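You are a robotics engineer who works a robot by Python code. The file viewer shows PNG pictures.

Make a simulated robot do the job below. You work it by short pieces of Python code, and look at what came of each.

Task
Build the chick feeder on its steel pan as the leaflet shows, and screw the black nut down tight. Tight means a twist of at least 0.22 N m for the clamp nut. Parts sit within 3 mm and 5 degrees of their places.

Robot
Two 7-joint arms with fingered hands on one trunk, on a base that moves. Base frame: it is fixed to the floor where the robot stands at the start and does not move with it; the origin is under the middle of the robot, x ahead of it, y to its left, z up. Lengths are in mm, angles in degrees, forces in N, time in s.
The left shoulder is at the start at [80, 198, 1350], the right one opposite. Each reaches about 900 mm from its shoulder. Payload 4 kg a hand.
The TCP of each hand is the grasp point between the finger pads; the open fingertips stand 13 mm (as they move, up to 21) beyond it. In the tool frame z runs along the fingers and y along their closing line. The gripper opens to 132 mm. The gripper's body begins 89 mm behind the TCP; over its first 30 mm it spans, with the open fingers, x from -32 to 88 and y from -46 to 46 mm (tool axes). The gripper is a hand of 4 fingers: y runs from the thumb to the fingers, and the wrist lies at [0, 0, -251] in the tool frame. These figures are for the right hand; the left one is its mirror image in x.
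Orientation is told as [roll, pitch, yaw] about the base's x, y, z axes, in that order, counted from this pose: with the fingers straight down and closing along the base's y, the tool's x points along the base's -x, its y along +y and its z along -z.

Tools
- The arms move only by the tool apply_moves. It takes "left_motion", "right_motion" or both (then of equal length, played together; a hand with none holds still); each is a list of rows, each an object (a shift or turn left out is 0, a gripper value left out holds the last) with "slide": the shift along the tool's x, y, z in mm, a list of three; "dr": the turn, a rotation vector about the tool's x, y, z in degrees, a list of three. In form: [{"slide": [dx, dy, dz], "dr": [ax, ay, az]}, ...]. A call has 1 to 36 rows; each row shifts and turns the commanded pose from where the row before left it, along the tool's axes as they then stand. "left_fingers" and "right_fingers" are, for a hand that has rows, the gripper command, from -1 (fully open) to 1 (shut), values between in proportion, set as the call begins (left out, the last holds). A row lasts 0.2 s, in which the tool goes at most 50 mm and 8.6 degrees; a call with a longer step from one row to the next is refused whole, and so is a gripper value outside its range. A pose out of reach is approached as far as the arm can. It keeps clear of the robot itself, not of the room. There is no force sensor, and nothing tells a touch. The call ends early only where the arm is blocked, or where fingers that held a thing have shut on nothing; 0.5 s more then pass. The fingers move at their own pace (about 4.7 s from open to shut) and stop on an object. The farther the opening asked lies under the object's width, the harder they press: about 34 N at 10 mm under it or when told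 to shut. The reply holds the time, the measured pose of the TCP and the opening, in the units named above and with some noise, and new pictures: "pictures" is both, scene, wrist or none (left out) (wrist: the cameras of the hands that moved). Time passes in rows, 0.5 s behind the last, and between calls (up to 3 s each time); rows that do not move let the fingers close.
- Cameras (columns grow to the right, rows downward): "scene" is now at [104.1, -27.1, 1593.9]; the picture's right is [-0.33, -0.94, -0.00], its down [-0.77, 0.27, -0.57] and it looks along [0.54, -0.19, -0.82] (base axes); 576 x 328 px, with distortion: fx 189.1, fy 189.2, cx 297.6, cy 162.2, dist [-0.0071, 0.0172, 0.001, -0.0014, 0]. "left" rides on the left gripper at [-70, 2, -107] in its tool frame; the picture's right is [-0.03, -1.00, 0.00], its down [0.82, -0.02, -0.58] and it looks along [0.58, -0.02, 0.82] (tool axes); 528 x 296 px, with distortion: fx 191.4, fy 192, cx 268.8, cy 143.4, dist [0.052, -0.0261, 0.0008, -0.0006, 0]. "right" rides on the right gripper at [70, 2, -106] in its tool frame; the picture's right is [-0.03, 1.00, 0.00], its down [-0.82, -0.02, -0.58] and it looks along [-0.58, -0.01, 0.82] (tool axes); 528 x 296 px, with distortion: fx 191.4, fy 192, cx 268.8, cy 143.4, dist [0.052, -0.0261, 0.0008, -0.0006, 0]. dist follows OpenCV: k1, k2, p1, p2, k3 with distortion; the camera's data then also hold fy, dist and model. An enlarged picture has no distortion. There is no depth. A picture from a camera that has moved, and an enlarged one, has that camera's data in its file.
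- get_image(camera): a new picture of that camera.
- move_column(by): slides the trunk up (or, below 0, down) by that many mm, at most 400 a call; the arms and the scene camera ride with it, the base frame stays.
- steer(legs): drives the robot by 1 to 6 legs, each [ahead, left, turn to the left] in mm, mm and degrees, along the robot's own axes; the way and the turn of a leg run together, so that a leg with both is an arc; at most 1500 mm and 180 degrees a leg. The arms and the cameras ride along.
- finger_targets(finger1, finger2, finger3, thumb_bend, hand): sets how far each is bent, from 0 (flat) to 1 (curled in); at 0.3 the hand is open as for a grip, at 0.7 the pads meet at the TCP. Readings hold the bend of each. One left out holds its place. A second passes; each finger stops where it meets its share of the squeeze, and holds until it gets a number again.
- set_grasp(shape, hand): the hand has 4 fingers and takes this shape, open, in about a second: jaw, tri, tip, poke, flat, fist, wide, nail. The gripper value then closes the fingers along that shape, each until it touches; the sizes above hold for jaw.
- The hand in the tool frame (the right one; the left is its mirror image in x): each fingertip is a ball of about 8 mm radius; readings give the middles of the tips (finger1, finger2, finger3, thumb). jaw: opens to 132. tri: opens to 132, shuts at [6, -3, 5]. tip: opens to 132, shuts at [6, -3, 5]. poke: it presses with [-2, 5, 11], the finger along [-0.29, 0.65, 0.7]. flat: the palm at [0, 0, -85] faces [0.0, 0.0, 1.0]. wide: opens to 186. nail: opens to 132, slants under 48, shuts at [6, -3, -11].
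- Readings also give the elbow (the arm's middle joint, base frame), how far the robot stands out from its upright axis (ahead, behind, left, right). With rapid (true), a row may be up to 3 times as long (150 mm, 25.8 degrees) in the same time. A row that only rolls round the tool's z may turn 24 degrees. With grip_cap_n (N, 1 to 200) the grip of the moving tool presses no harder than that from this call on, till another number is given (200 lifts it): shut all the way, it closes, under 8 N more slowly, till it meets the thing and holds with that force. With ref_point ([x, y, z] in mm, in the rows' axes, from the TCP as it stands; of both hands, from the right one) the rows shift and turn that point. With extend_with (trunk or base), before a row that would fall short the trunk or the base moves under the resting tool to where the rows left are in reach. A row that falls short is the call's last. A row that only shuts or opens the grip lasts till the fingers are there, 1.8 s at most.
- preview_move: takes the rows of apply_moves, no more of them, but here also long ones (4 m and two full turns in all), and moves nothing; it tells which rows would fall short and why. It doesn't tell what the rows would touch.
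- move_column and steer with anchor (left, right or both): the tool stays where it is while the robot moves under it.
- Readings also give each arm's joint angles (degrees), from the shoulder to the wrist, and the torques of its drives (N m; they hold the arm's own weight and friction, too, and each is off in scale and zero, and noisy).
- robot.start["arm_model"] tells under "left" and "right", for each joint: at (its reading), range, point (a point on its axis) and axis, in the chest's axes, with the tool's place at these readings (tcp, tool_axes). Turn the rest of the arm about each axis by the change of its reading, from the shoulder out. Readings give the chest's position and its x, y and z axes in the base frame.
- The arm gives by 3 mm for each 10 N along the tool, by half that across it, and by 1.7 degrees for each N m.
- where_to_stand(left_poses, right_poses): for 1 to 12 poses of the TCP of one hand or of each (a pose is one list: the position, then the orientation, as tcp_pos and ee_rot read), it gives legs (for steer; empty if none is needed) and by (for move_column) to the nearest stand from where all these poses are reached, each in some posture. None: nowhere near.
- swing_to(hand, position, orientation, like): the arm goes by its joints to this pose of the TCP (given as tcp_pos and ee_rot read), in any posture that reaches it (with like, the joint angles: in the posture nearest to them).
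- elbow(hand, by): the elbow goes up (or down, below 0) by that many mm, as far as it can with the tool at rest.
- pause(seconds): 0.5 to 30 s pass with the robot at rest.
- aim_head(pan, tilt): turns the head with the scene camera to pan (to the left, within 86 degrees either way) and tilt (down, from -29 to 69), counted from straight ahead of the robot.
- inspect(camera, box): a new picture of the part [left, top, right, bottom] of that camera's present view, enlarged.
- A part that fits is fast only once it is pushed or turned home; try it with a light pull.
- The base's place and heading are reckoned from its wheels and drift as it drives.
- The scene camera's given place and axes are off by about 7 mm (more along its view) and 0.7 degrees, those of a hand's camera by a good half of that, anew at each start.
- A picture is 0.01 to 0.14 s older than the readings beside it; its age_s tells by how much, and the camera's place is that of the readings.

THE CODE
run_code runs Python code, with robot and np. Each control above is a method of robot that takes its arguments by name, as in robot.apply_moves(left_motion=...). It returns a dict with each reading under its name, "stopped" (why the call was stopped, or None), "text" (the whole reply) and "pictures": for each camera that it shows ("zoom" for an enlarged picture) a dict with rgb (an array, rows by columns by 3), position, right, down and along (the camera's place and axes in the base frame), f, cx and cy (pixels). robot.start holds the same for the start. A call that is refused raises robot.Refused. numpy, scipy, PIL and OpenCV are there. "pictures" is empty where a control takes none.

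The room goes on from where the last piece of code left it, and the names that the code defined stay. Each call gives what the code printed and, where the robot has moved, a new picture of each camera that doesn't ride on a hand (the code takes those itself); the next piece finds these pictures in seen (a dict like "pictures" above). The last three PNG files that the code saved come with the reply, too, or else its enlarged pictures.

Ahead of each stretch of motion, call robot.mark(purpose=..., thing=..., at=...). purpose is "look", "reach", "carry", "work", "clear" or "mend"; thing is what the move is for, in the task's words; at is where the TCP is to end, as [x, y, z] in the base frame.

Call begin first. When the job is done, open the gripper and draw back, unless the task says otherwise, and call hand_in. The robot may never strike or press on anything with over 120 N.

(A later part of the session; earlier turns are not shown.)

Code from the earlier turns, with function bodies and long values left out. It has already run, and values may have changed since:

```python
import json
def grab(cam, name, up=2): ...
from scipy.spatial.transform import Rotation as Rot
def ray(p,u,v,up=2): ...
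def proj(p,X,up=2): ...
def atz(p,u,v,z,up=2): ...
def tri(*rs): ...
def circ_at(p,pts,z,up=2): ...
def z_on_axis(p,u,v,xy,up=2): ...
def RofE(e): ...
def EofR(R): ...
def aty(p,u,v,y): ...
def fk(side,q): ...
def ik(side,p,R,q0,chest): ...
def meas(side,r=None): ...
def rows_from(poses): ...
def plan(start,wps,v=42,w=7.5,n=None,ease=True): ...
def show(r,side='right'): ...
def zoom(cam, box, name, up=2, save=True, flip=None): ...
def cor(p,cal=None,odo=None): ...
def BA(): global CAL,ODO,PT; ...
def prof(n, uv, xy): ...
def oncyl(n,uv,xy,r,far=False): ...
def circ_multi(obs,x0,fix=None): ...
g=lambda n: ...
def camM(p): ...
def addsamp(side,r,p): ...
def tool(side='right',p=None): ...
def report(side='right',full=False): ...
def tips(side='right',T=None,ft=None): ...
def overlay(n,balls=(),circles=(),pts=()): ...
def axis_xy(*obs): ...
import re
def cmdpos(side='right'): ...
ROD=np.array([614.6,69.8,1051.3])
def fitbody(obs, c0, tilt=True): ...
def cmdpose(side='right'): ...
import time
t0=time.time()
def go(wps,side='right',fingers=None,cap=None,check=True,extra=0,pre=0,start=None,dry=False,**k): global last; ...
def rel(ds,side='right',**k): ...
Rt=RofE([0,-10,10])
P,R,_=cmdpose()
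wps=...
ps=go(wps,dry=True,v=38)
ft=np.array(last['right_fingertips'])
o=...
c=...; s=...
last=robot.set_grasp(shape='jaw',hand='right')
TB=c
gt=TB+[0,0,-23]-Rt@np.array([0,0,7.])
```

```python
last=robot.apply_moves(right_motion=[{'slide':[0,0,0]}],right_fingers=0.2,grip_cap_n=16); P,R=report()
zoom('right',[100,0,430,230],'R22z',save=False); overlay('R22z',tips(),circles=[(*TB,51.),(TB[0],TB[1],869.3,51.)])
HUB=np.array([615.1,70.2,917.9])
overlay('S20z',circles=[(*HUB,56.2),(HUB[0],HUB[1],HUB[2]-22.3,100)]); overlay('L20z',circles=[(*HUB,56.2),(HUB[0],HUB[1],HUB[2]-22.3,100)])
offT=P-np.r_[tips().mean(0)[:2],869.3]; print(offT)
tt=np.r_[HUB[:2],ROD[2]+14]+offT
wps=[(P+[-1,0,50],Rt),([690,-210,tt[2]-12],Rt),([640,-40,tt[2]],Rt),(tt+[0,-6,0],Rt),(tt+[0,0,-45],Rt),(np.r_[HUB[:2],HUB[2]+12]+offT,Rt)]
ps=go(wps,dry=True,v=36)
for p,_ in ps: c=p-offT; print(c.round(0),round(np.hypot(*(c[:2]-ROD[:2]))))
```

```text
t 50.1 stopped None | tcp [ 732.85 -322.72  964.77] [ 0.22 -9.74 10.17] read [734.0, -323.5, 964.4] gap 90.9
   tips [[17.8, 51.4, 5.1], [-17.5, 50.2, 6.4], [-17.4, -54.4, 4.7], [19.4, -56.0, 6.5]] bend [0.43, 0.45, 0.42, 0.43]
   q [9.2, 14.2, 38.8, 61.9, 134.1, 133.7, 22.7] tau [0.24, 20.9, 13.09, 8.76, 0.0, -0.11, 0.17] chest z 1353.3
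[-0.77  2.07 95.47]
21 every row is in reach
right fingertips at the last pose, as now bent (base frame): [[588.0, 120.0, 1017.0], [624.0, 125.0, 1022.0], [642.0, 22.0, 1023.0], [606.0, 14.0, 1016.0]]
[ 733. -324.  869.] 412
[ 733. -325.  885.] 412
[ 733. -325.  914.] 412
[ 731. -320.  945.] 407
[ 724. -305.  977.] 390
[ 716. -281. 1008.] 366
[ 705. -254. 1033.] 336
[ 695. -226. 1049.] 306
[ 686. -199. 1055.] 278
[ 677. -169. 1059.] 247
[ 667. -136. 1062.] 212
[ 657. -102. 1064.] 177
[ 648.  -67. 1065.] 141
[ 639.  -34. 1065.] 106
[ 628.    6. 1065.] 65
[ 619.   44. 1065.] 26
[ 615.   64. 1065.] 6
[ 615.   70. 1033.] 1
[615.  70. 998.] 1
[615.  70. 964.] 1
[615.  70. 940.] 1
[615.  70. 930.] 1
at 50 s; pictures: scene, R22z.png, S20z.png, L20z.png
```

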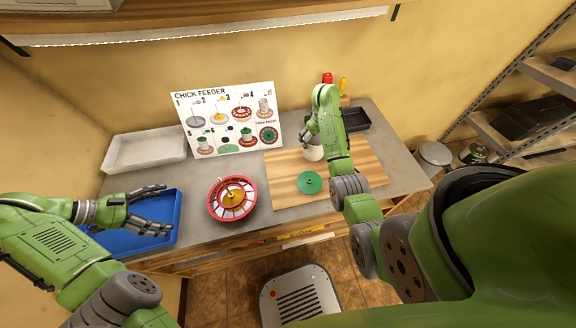

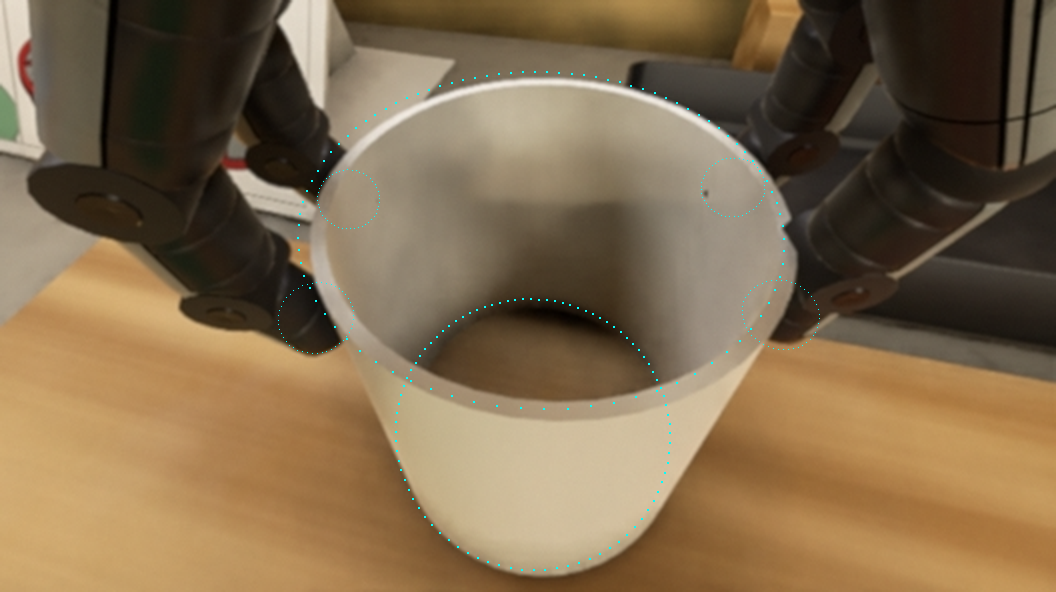

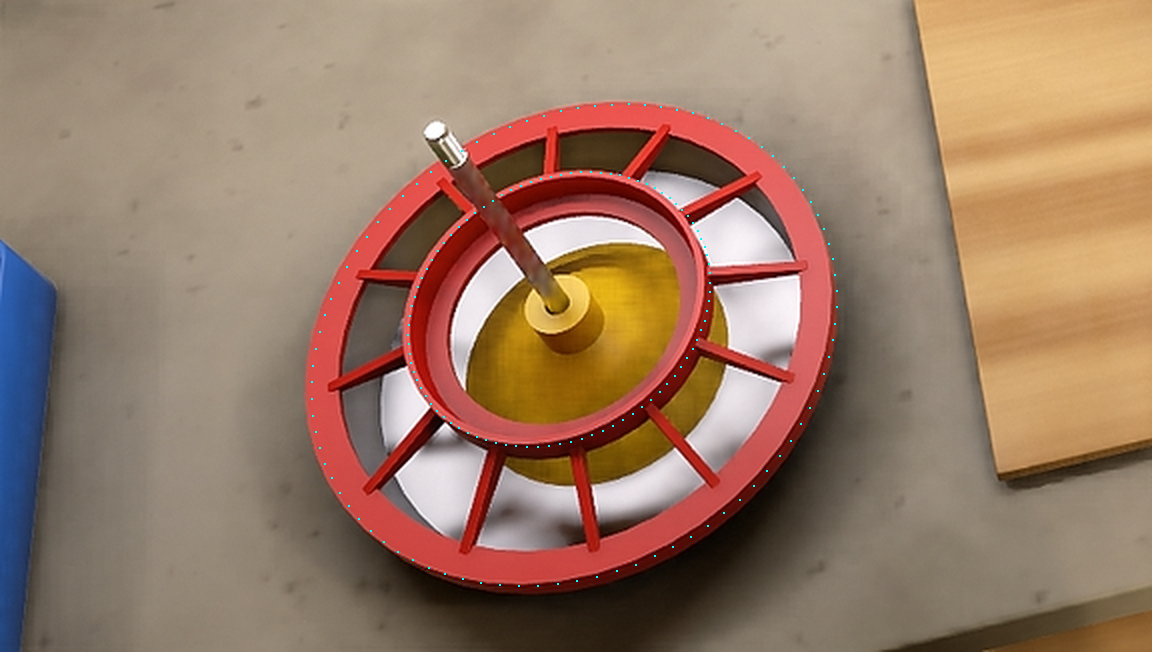

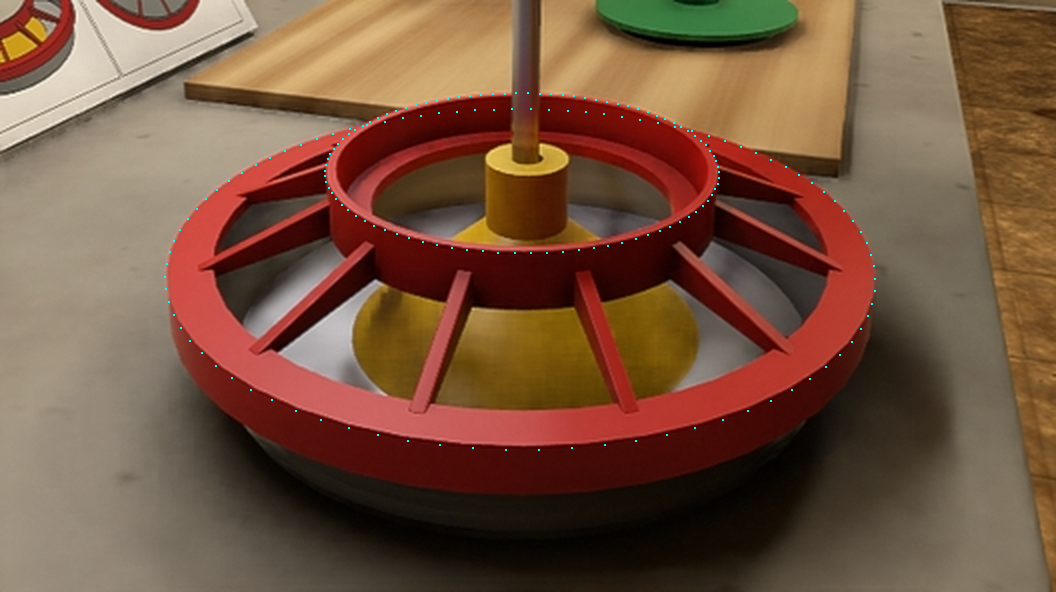

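```python
offT=np.array([0.8,2.07,95.5]); tt=np.r_[HUB[:2],ROD[2]+16]+offT
robot.mark(purpose='carry',thing='white tube',at=[616,72,1001])
wps=[(P+[-1,0,50],Rt),([690,-210,tt[2]-12],Rt),([640,-40,tt[2]],Rt),(tt+[0,-6,0],Rt),(tt+[0,0,-45],Rt),(np.r_[HUB[:2],HUB[2]+11]+offT,Rt)]
go(wps,v=36)
zoom('right',[100,0,430,230],'R23z')
zoom('left',[205,75,335,180],'L23z')
zoom('scene',[195,160,265,228],'S23z')
```

```text
NOT MOVED 21 right hand would fall short: row 11 (row 11: joint 3, 6 at its end (1 is at the shoulder); short by 24.0 mm and 0.0 degrees; another posture of the arm reaches the last pose; with extend_with the robot looks for a place from which the rows are in reach)
right fingertips at the last pose, as now bent (base frame): [[590.0, 120.0, 1016.0], [625.0, 125.0, 1021.0], [643.0, 22.0, 1022.0], [608.0, 14.0, 1015.0]]
Traceback (most recent call last):
  File "code46", line 5, in <module>
    go(wps,v=36)
    ~~^^^^^^^^^^
  File "code43", line 10, in go
    if 'every row is in reach' not in t: print('NOT MOVED',len(rows),t); raise RuntimeError('preview')
                                                                         ^^^^^^^^^^^^^^^^^^^^^^^^^^^^^
RuntimeError: preview
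at 50 s; pictures: scene
```

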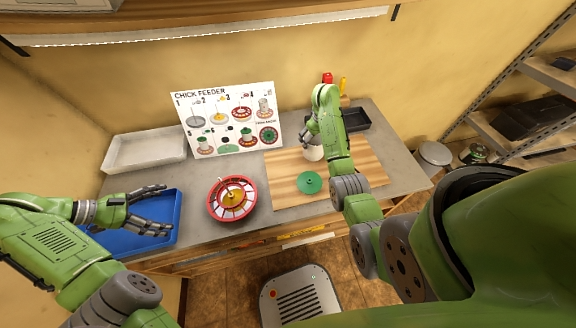

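```python
Rt2=RofE([0,-10,28]); Z18=Rot.from_euler('z',18,degrees=True).as_matrix(); offT2=Z18@offT
tt=np.r_[HUB[:2],ROD[2]+15]+offT2
wps=[(P+[-1,0,45],Rt),([700,-200,1095],RofE([0,-10,14])),([655,-55,tt[2]-3],RofE([0,-10,23])),(tt+[2,-6,0],Rt2),(tt+[0,0,-45],Rt2),(np.r_[HUB[:2],HUB[2]+11]+offT2,Rt2)]
ps=go(wps,dry=True,v=34)
q=np.array(last['right_joint angles'])
for p,R_ in ps:
    c=p-offT2; q,e=ik('right',p,R_,q,np.array([126.5,-58,1353])); print(c.round(0),round(np.hypot(*(c[:2]-ROD[:2]))),q.round(0),round(e,1))
# margin check: the same path 12 mm higher
go([(np.array(a)+[0,0,12],b) for a,b in wps],dry=True,v=34);
```

```text
22 every row is in reach
right fingertips at the last pose, as now bent (base frame): [[576.0, 110.0, 1016.0], [608.0, 125.0, 1021.0], [657.0, 33.0, 1022.0], [626.0, 15.0, 1015.0]]
[ 732. -325.  869.] 412 [  9.  14.  38.  62. 134. 133.  23.] 0.0
[ 732. -325.  884.] 412 [  9.  15.  41.  61. 132. 136.  21.] 0.0
[ 732. -325.  910.] 412 [  9.  15.  45.  59. 129. 141.  18.] 0.0
[ 730. -319.  933.] 405 [  8.  14.  50.  57. 125. 146.  14.] 0.0
[ 724. -298.  952.] 384 [  6.  12.  55.  56. 121. 150.  12.] 0.0
[ 717. -268.  968.] 353 [  3.  10.  61.  54. 117. 154.  11.] 0.0
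[ 709. -235.  984.] 319 [ -1.   8.  66.  52. 114. 158.  11.] 0.0
[ 701. -205.  998.] 288 [ -5.   6.  71.  50. 110. 161.  11.] 0.0
[ 693. -179. 1013.] 261 [ -8.   6.  76.  46. 108. 163.  10.] 0.0
[ 685. -152. 1029.] 233 [-12.   5.  82.  41. 108. 163.  12.] 0.0
[ 676. -125. 1043.] 204 [-15.   5.  86.  36. 107. 163.  13.] 0.0
[ 668.  -97. 1055.] 175 [-19.   6.  89.  32. 107. 163.  15.] 0.0
[ 659.  -69. 1062.] 146 [-22.   8.  90.  30. 107. 163.  17.] 0.0
[ 649.  -39. 1064.] 114 [-26.   9.  89.  29. 106. 163.  19.] 0.0
[ 638.   -3. 1065.] 76 [-31.  12.  87.  29. 106. 163.  22.] 0.0
[ 627.   32. 1066.] 40 [-35.  15.  83.  30. 105. 163.  25.] 0.0
[ 619.   58. 1066.] 13 [-38.  18.  80.  30. 105. 163.  27.] 0.0
[ 616.   67. 1059.] 3 [-39.  18.  77.  32. 106. 162.  28.] 0.0
[ 615.   70. 1022.] 1 [-39.  15.  71.  40. 110. 157.  32.] 0.0
[615.  70. 991.] 1 [-39.  13.  65.  46. 114. 153.  36.] 0.0
[615.  70. 960.] 1 [-39.  12.  60.  51. 118. 148.  41.] 0.0
[615.  70. 938.] 1 [-40.  11.  56.  54. 121. 144.  44.] 0.0
[615.  70. 929.] 1 [-40.  11.  55.  55. 122. 142.  45.] 0.0
22 every row is in reach
right fingertips at the last pose, as now bent (base frame): [[576.0, 110.0, 1028.0], [608.0, 125.0, 1033.0], [657.0, 33.0, 1034.0], [626.0, 14.0, 1027.0]]
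at 50 s; pictures: scene
```

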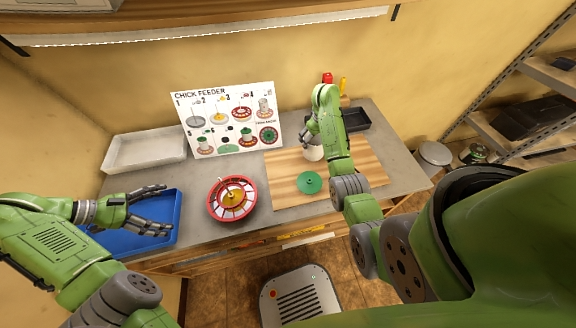

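```python
go(wps,v=34)
zoom('right',[100,0,430,230],'R23z')
zoom('left',[205,75,335,180],'L23z')
zoom('scene',[195,160,265,228],'S23z')
```

```text
22 rows; aim [ 615.22   72.42 1024.4 ]
t 55.0 stopped None | tcp [ 616.45   75.48 1025.88] [ -0.06 -10.01  27.96] read [615.3, 75.4, 1026.7] gap 89.9
   tips [[17.8, 51.4, 5.1], [-17.5, 50.2, 6.4], [-17.4, -54.4, 4.7], [19.4, -56.0, 6.5]] bend [0.43, 0.45, 0.42, 0.44]
   q [-39.8, 7.1, 65.4, 44.2, 126.8, 136.0, 50.1] tau [-0.04, 19.91, 13.55, 8.66, 0.07, -0.25, 0.25] chest z 1352.4
at 55 s; pictures: scene, R23z.png, L23z.png, S23z.png
```

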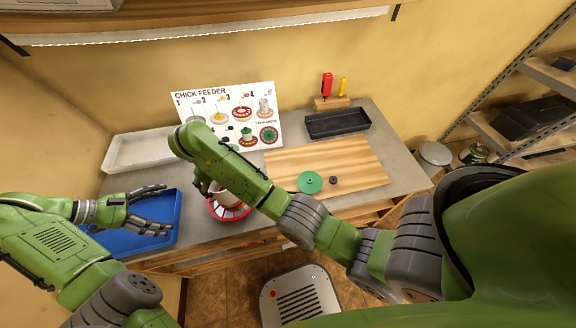

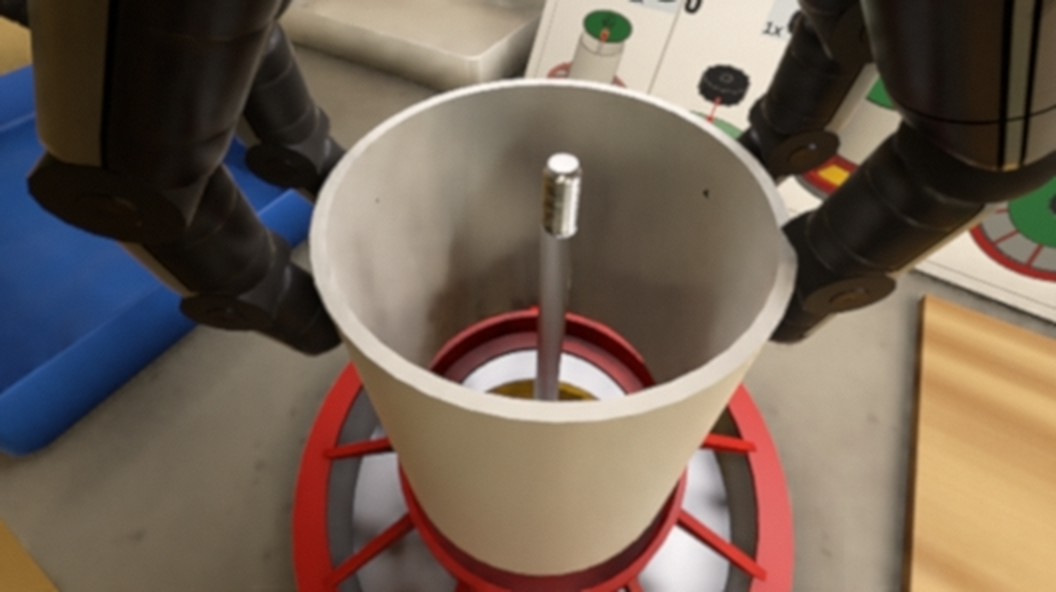

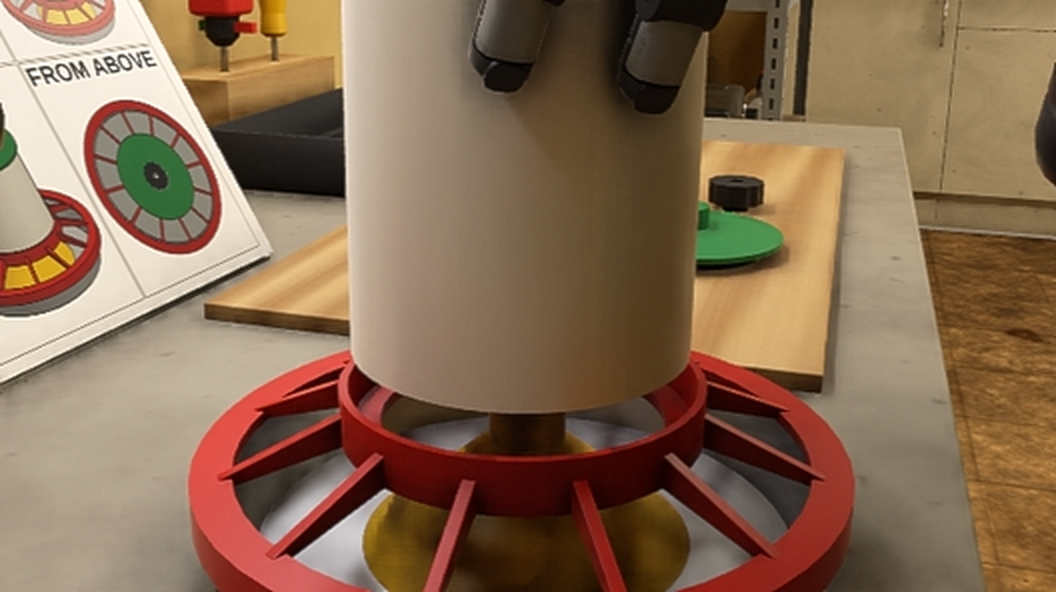

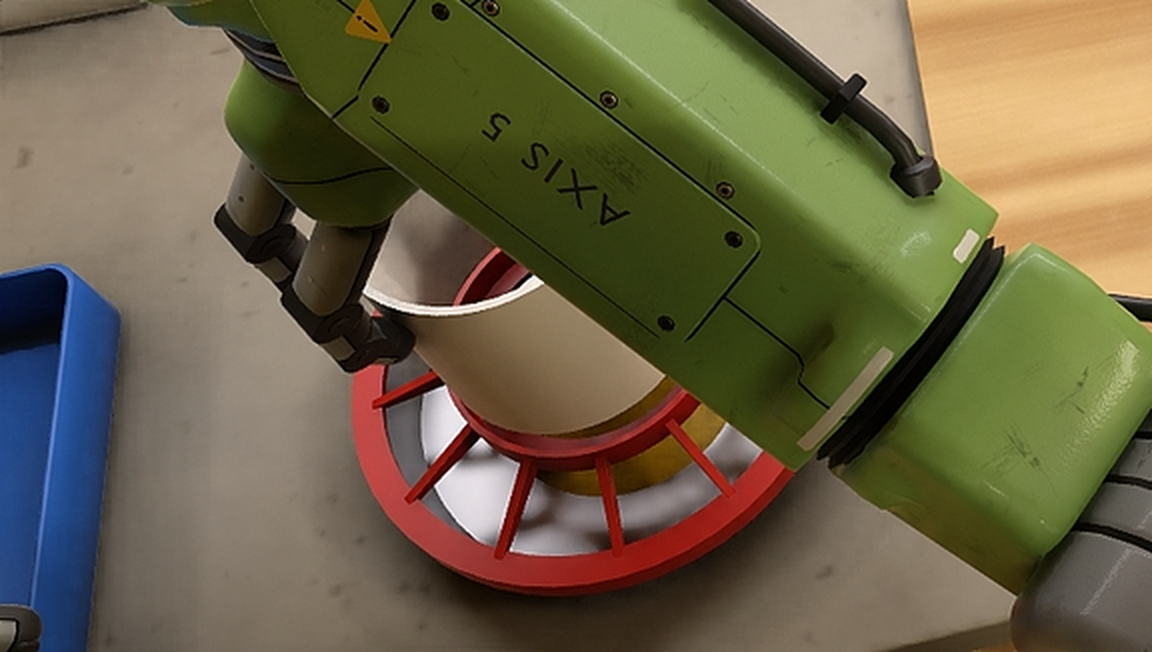

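```python
oT=[('L23z',[(351,347),(692,347),(520,413),(400,393),(640,394)],51.,0),('R23z',[(545,576),(450,540),(640,535)],51.,0),('R23z',[(309,245),(797,262),(553,78),(556,421),(400,380),(720,377)],51.,111.3)]
print('tube',fitbody(oT,[615,72,930]))
print('hub',fitbody([('L23z',[(338,388),(707,388),(522,461)],56.2,0),('R23z',[(401,480),(686,480),(540,308),(440,563),(650,560)],56.2,0)],HUB,False))
print('rod',axis_xy(('L20z',(525.5,10)),('R23z',(563,162))),axis_xy(('L20z',(525.5,10)),('R23z',(546,395))))
print('tube bottom',axis_xy(('L23z',(521.5,347)),('R23z',(543.5,445))),'top',axis_xy(('L23z',(524.5,40)),('R23z',(553,250))))
```

```text
tube (array([616.05,  72.41, 930.82]), array([-0.09,  0.12]), 0.51)
hub (array([616.21,  70.89, 919.5 ]), array([0., 0.]), 0.68)
rod (array([614.41,  69.43]), array([ 962.61, 1051.82]), array([ 0., -0.])) (array([614.48,  69.11]), array([962.52, 951.74]), array([0., 0.]))
tube bottom (array([616.09,  69.05]), array([927.47, 905.1 ]), array([0., 0.])) top (array([615.55,  70.67]), array([1020.96, 1023.71]), array([ 0., -0.]))
at 55 s; pictures: none, as the robot has not moved
```

```python
rel([[0.4,0.8,-9]],v=5)
zoom('right',[190,0,335,130],'R24z')
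zoom('left',[220,70,320,135],'L24z')
```

```text
2 rows; aim [ 615.37   73.42 1015.35]
t 55.9 stopped None | tcp [ 615.3    75.09 1014.57] [-0.06 -9.87 28.03] read [616.5, 75.6, 1015.9] gap 89.9
   tips [[17.8, 51.4, 5.1], [-17.5, 50.2, 6.4], [-17.4, -54.4, 4.7], [19.4, -56.0, 6.5]] bend [0.43, 0.45, 0.42, 0.44]
   q [-39.7, 6.8, 63.8, 45.2, 127.9, 134.3, 51.2] tau [0.59, 20.85, 14.46, 8.9, 0.06, -0.28, 0.19] chest z 1352.4
at 56 s; pictures: scene, R24z.png, L24z.png
```

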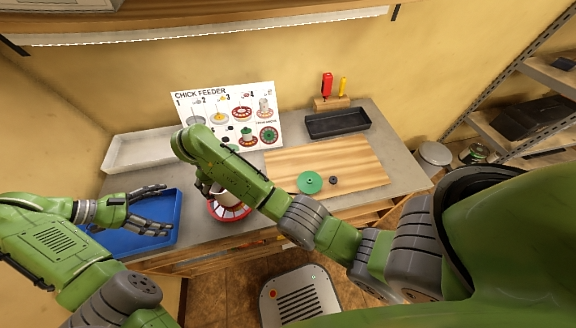

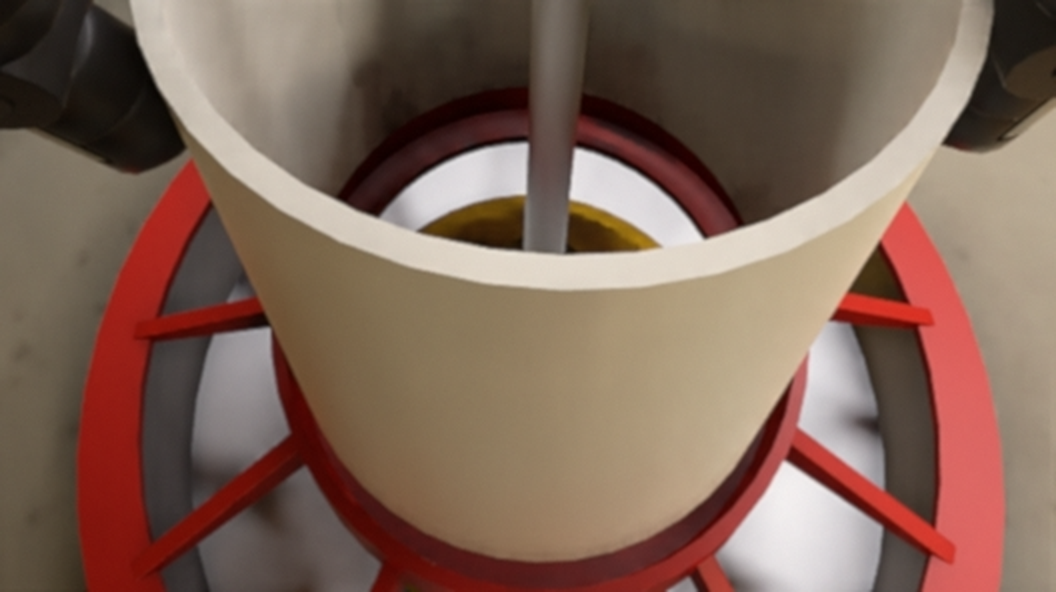

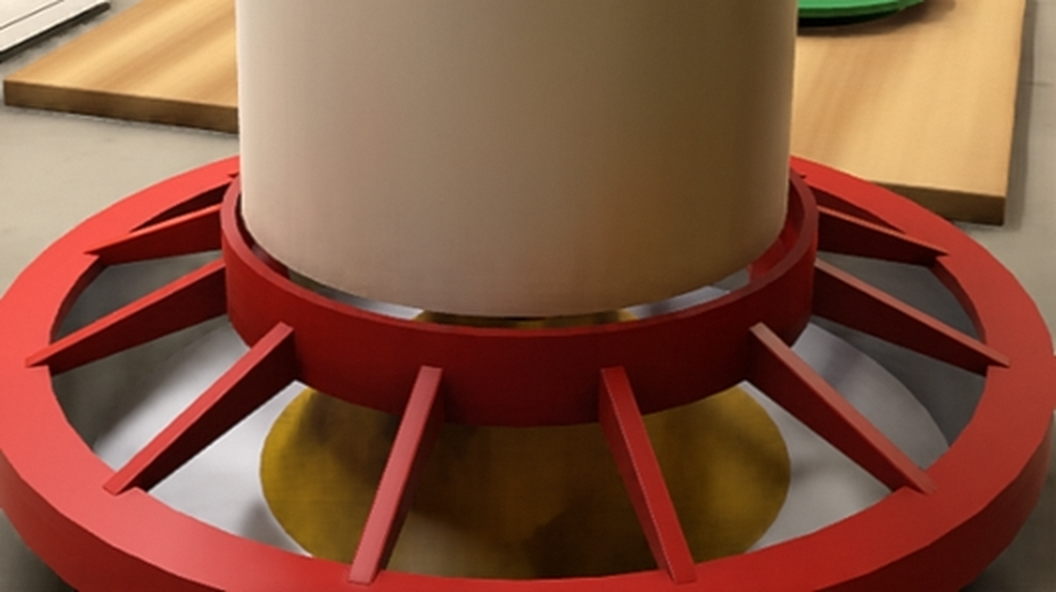

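```python
rel([[-0.8,-0.2,-3],[-0.8,-0.2,-14.5]],v=5)
zoom('right',[100,0,430,230],'R25z')
zoom('left',[220,70,320,135],'L25z')
zoom('left',[205,100,335,205],'L25y')
```

```text
4 rows; aim [ 614.71   73.3  1000.81]
t 56.9 stopped None | tcp [ 615.02   74.9  1002.92] [-0.13 -9.97 28.  ] read [613.9, 73.8, 1001.3] gap 89.9
   tips [[17.8, 51.4, 5.1], [-17.5, 50.2, 6.4], [-17.4, -54.4, 4.7], [19.4, -56.0, 6.5]] bend [0.44, 0.45, 0.42, 0.44]
   q [-39.8, 6.4, 61.8, 46.4, 129.4, 132.2, 52.8] tau [0.24, 20.98, 13.66, 8.65, 0.16, -0.12, 0.18] chest z 1352.4
at 57 s; pictures: scene, R25z.png, L25z.png, L25y.png
```

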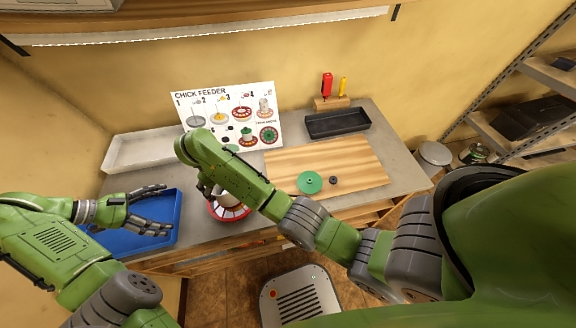

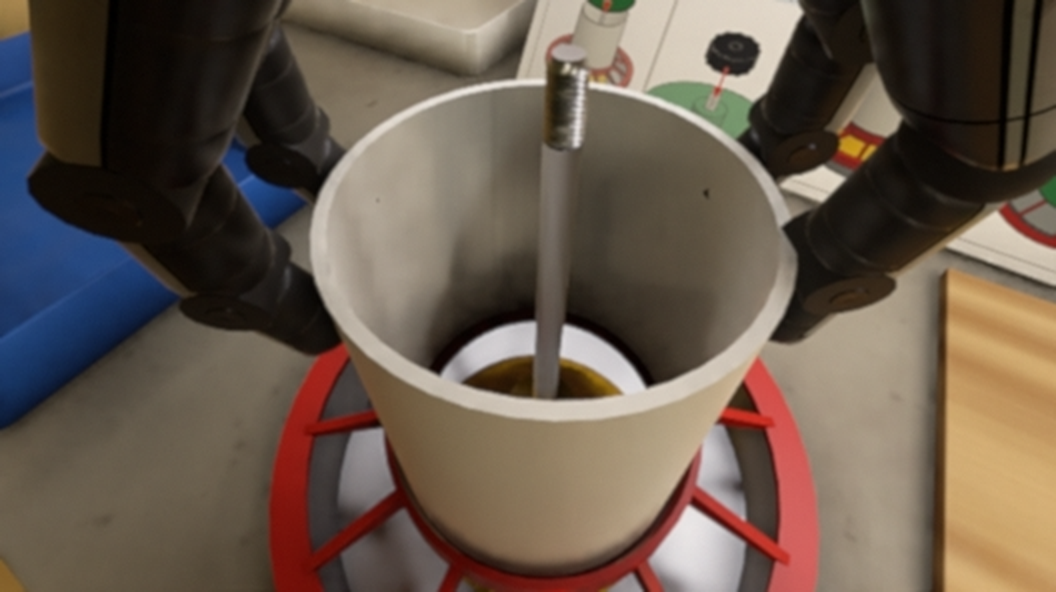

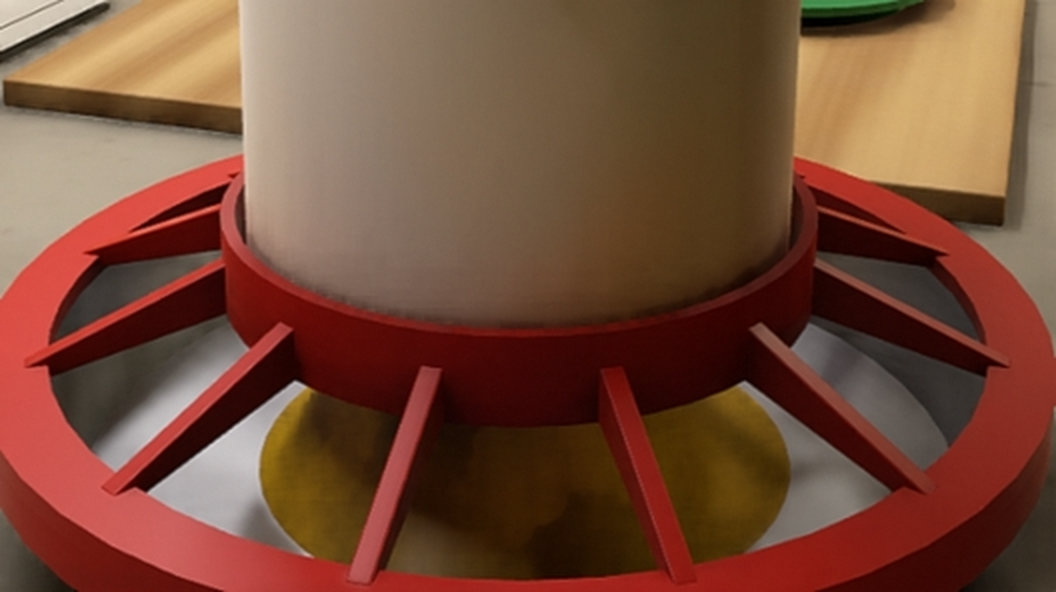

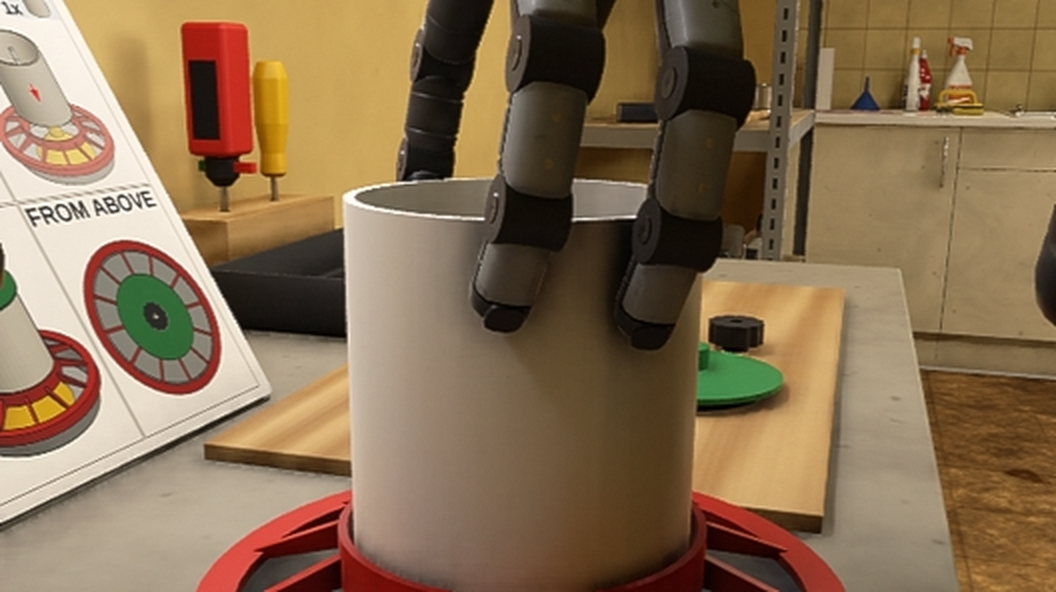

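```python
from scipy.ndimage import map_coordinates, gaussian_filter
def edges(n,c,r,angs,w=7,sign=0,nrm=(0,0,1),chan=None):
    # snap the projected circle to the strongest colour edge along its normal
    p=cor(n); im=p['rgb'].astype(float); out=[]
    for a in np.radians(angs):
        u=proj(p,np.array(c)+r*np.array([np.cos(a),np.sin(a),0]))[0]; u2=proj(p,np.array(c)+r*np.array([np.cos(a+.01),np.sin(a+.01),0]))[0]
        uo=proj(p,np.array(c)+(r+1)*np.array([np.cos(a),np.sin(a),0]))[0]
        T=(u2-u)/np.linalg.norm(u2-u); N_=np.array([T[1],-T[0]]); N_*=np.sign(N_@(uo-u))
        s=np.arange(-w,w+.01,.25); Q=(u+np.outer(s,N_)+.5)/2-.5
        if Q.min()<1 or Q[:,0].max()>im.shape[1]-2 or Q[:,1].max()>im.shape[0]-2: continue
        V=np.stack([map_coordinates(im[...,k],[Q[:,1],Q[:,0]],order=3) for k in range(3)],1); D=np.gradient(V,axis=0)
        g=np.linalg.norm(D,axis=1) if sign==0 else sign*D.sum(1)
        i=np.argmax(g)
        if 2<i<len(s)-3 and g[i]>2.5: out.append(tuple(u+s[i]*N_))
    return out
c,t,s=fitbody([('R25z',[(309,245),(797,262),(553,78),(556,421),(400,380),(720,377)],51.3,0)],[615,71,1019],False); print(c,s)
e=edges('R25z',c,51.3,np.arange(0,360,6),sign=-1); c,t,s=fitbody([('R25z',e,51.3,0)],c,False); print(len(e),c,s)
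lat=np.array([-np.sin(np.radians(28)),np.cos(np.radians(28))])
for uv in [(568,52),(561,152),(553,260),(545,390)]: print('rod side offset (right +)',prof('R25z',uv,c))
print('left cam: tube',prof('L25y',(343,200),ROD),prof('L25y',(345.5,290),ROD),prof('L25y',(702,290),ROD),'rod',prof('L20z',(525.5,10),ROD))
```

```text
[ 615.26   72.54 1017.13] 0.14
58 [ 615.33   72.32 1017.07] 0.18
rod side offset (right +) [   1.8  1050.45]
rod side offset (right +) [   1.87 1028.72]
rod side offset (right +) [  1.86 994.79]
rod side offset (right +) [  2.41 925.16]
left cam: tube [ -52.68 1014.85] [-52.83 988.75] [ 50.82 989.68] rod [  0.26 962.71]
at 57 s; pictures: none, as the robot has not moved
```

```python
rel([[-0.7,-2.3,-0.3]],v=2)
zoom('right',[100,0,430,230],'R26z')
zoom('left',[205,100,335,205],'L26y')
c=c+[-0.7,-2.3,0]
for w in (10,6):
    e=edges('R26z',c,51.3,np.arange(0,360,6),sign=-1,w=w); c,t,s=fitbody([('R26z',e,51.3,0)],c,False); print(len(e),c,s)
```

```text
2 rows; aim [ 614.14   71.03 1000.72]
t 57.7 stopped None | tcp [ 613.64   72.39 1001.99] [ 0.12 -9.95 28.06] read [614.8, 72.6, 1001.0] gap 89.9
   tips [[17.8, 51.4, 5.1], [-17.6, 49.6, 4.8], [-17.4, -54.4, 4.7], [19.4, -56.0, 6.5]] bend [0.44, 0.45, 0.42, 0.44]
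   q [-39.5, 5.8, 62.1, 46.8, 129.4, 132.3, 52.5] tau [-0.3, 17.45, 12.32, 7.66, -0.17, 0.04, 0.16] chest z 1352.4
57 [ 614.     69.98 1016.15] 0.12
58 [ 613.97   69.94 1016.13] 0.19
at 58 s; pictures: scene, R26z.png, L26y.png
```

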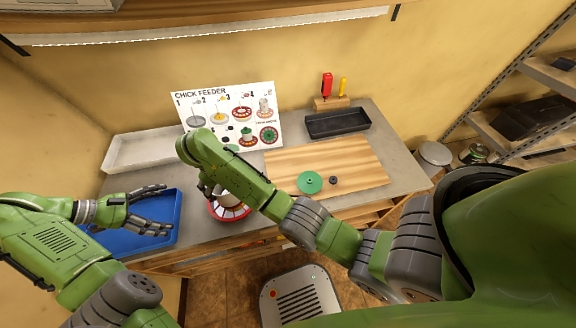

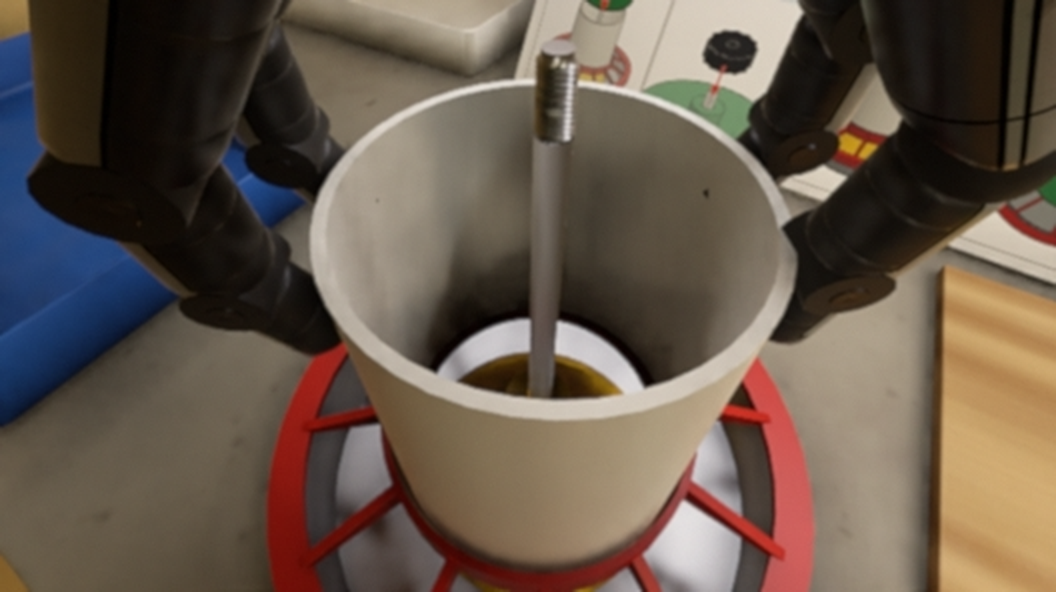

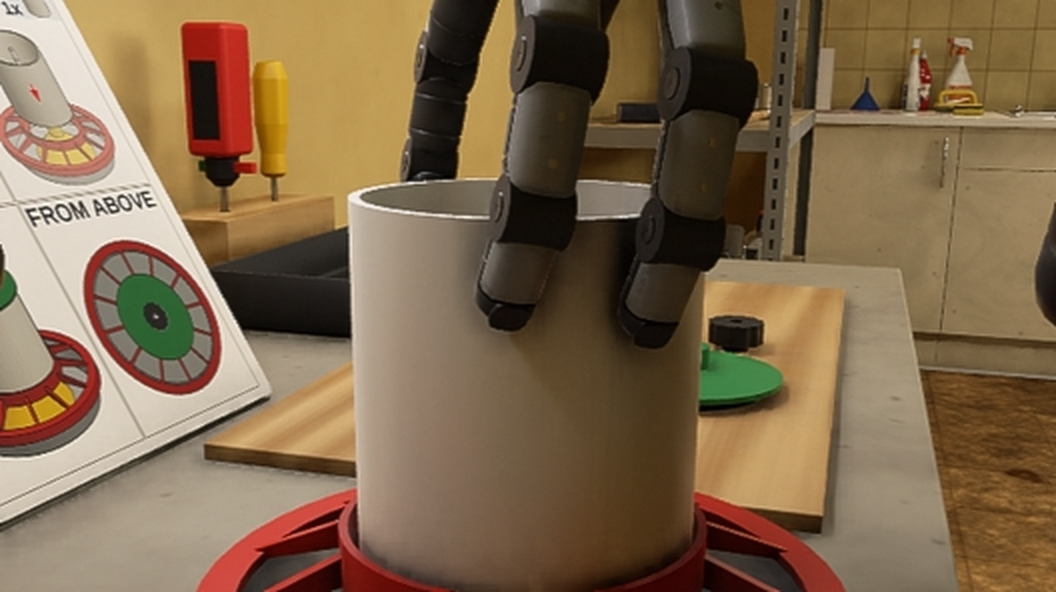

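```python
robot.mark(purpose='clear',thing='white tube',at=[612,70,1078])
rel([[0,0,35],[-2,-1,77]],v=24,pre=1,fingers=-0.75,dry=True)
last=robot.apply_moves(right_motion=[{'slide':[0,0,0]}],right_fingers=-0.75); report()
assert min(abs(t_[1]) for t_ in last['right_fingertips'])>61
zoom('right',[100,0,430,230],'R27z',save=False)
rel([[0,0,35],[-2,-1,77]],v=24)
LID=np.array([584.2,-248.3,896.3]); Rl_=RofE([0,0,10]); PINL=np.array([-18.,0,6.5])
gl=LID+[0,0,-4.5]-Rl_@PINL
robot.mark(purpose='reach',thing='green lid',at=gl.round(0).tolist())
go([([598,-45,1068],RofE([0,-6,21])),([572,-200,985],RofE([0,-1,12])),(gl+[0,0,28],Rl_)],v=36,fingers=0.3,cap=12)
zoom('right',[170,40,370,200],'R28z',save=False); overlay('R28z',tips(),circles=[(*LID,13),(LID[0],LID[1],880,56)])
zoom('left',[205,100,335,205],'L28y')
zoom('scene',[200,165,335,228],'S28z',save=False); overlay('S28z',tips())
```

```text
5 every row is in reach
right fingertips at the last pose, as now bent (base frame): [[573.0, 108.0, 1069.0], [605.0, 123.0, 1076.0], [654.0, 31.0, 1076.0], [623.0, 12.0, 1068.0]]
t 59.2 stopped None | tcp [ 615.     72.   1001.54] [-0.03 -9.98 27.95] read [615.1, 72.1, 1002.0] gap 114.2
   tips [[17.8, 65.0, 5.5], [-18.0, 67.0, 5.0], [-17.7, -65.9, 4.8], [19.1, -66.2, 5.5]] bend [0.35, 0.35, 0.35, 0.36]
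   q [-39.6, 5.7, 62.1, 46.8, 129.4, 132.2, 52.6] tau [0.14, 19.61, 13.23, 8.2, -0.05, -0.12, 0.23] chest z 1352.4
4 rows; aim [ 612.16   69.41 1077.63]
t 60.5 stopped None | tcp [ 613.13   70.07 1077.42] [ -0.01 -10.1   27.98] read [613.2, 70.3, 1077.5] gap 114.7
   tips [[17.8, 65.0, 5.5], [-18.0, 67.0, 5.0], [-17.7, -65.9, 4.8], [19.1, -66.2, 5.5]] bend [0.35, 0.35, 0.35, 0.36]
   q [-39.4, 8.5, 73.2, 39.7, 120.0, 145.0, 42.8] tau [-0.17, 20.23, 12.62, 7.83, -0.09, -0.16, 0.15] chest z 1352.4
11 rows; aim [ 566.47 -251.43  926.3 ]
t 63.2 stopped None | tcp [ 567.33 -251.72  926.1 ] [-0.1  -0.25 10.16] read [566.5, -252.2, 924.7] gap 47.3
   tips [[17.6, 31.9, 5.5], [-18.3, 30.9, 5.2], [-18.5, -31.1, 5.5], [19.1, -31.4, 4.9]] bend [0.56, 0.56, 0.56, 0.55]
   q [-0.4, -30.7, 75.5, 64.1, 126.5, 139.4, 26.9] tau [-0.43, 10.0, 12.42, 9.27, 0.0, -0.2, 0.24] chest z 1351.5
at 63 s; pictures: scene, R28z.png, L28y.png, S28z.png
```

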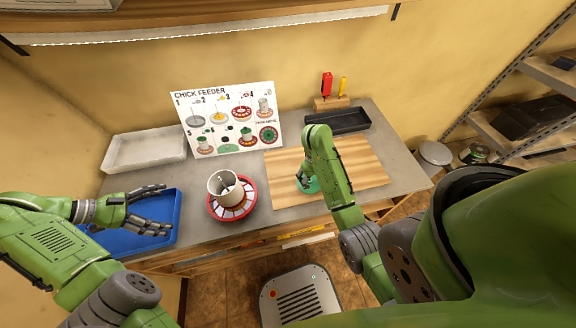

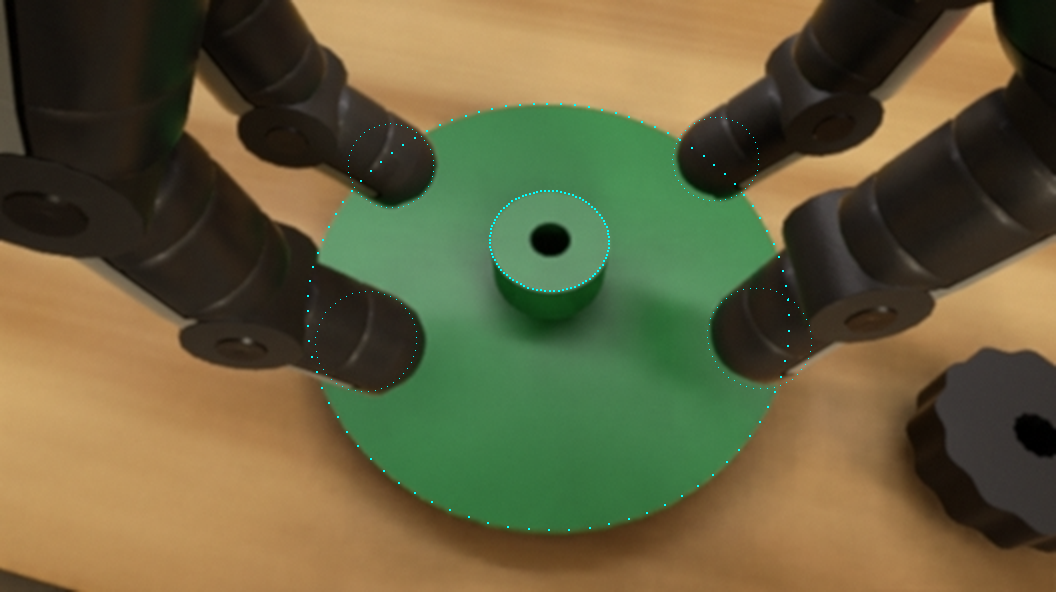

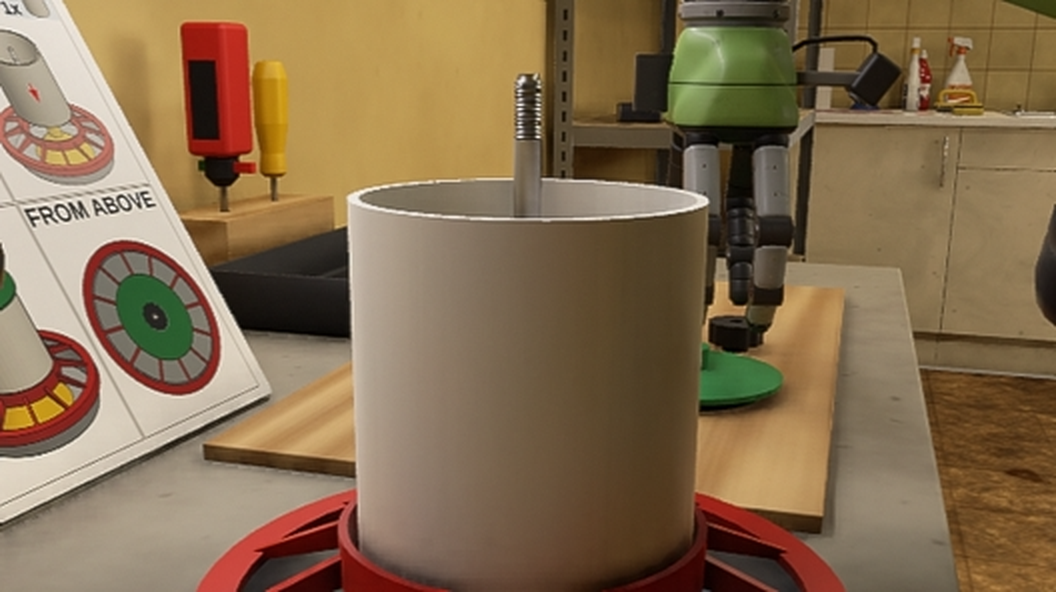

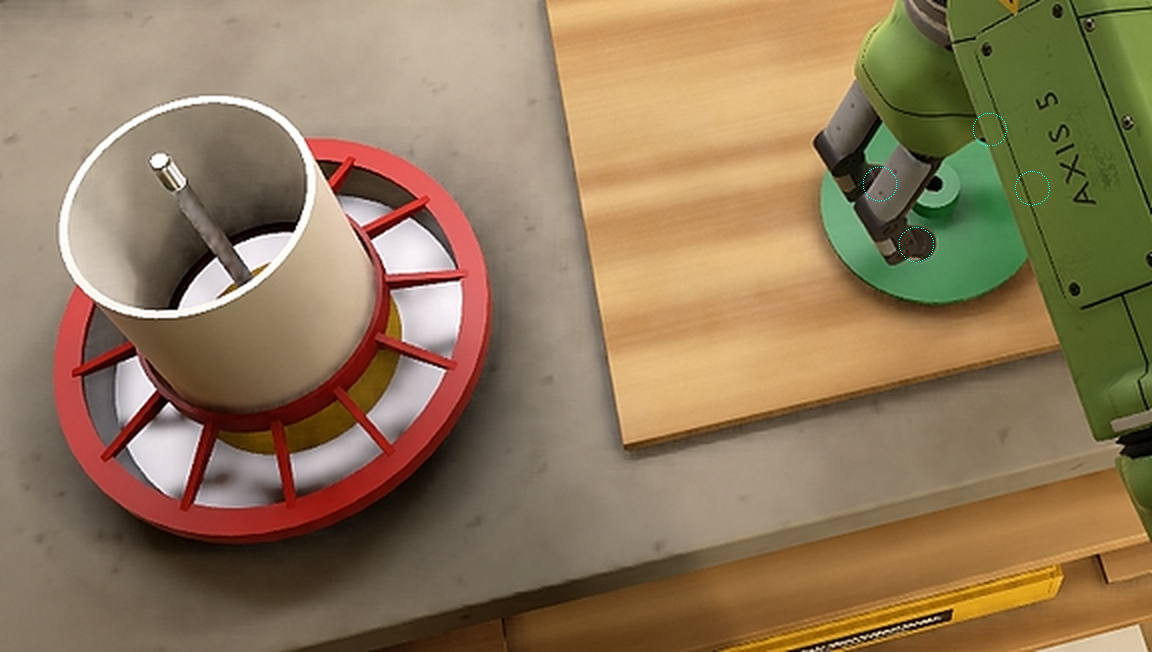

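```python
zoom('right',[90,30,230,130],'R28n',save=False)
zoom('scene',[200,160,262,215],'S28t',save=False)
go([(gl,Rl_)],v=10)
zoom('right',[170,50,370,210],'R29z',save=False); overlay('R29z',tips(),circles=[(*LID,13),(LID[0],LID[1],880,56)])
print(tips()-LID, tips()[1:3].mean(0)-LID)
overlay('R28n',circles=[(557.4,-347,890,18.6),(557.4,-347,890,4.4)])
overlay('S28t',circles=[(614.2,69.9,1016,51.3)],pts=[ROD])
```

```text
4 rows; aim [ 566.47 -251.43  898.3 ]
t 64.2 stopped None | tcp [ 567.81 -251.87  898.51] [-0.14 -0.17 10.12] read [568.1, -252.4, 898.0] gap 47.3
   tips [[17.6, 31.9, 5.5], [-18.3, 30.9, 5.2], [-18.5, -31.1, 5.5], [19.1, -31.4, 4.9]] bend [0.56, 0.56, 0.56, 0.55]
   q [-0.3, -28.9, 69.7, 65.3, 130.0, 134.4, 30.4] tau [0.34, 10.06, 11.77, 8.62, 0.04, -0.13, 0.25] chest z 1351.5
[[-39.3   24.73  -3.42]
 [ -3.79  30.06  -3.01]
 [  7.31 -30.94  -3.16]
 [-29.65 -37.85  -2.67]] [ 1.76 -0.44 -3.09]
at 64 s; pictures: scene, R29z.png, R28n.png, S28t.png
```

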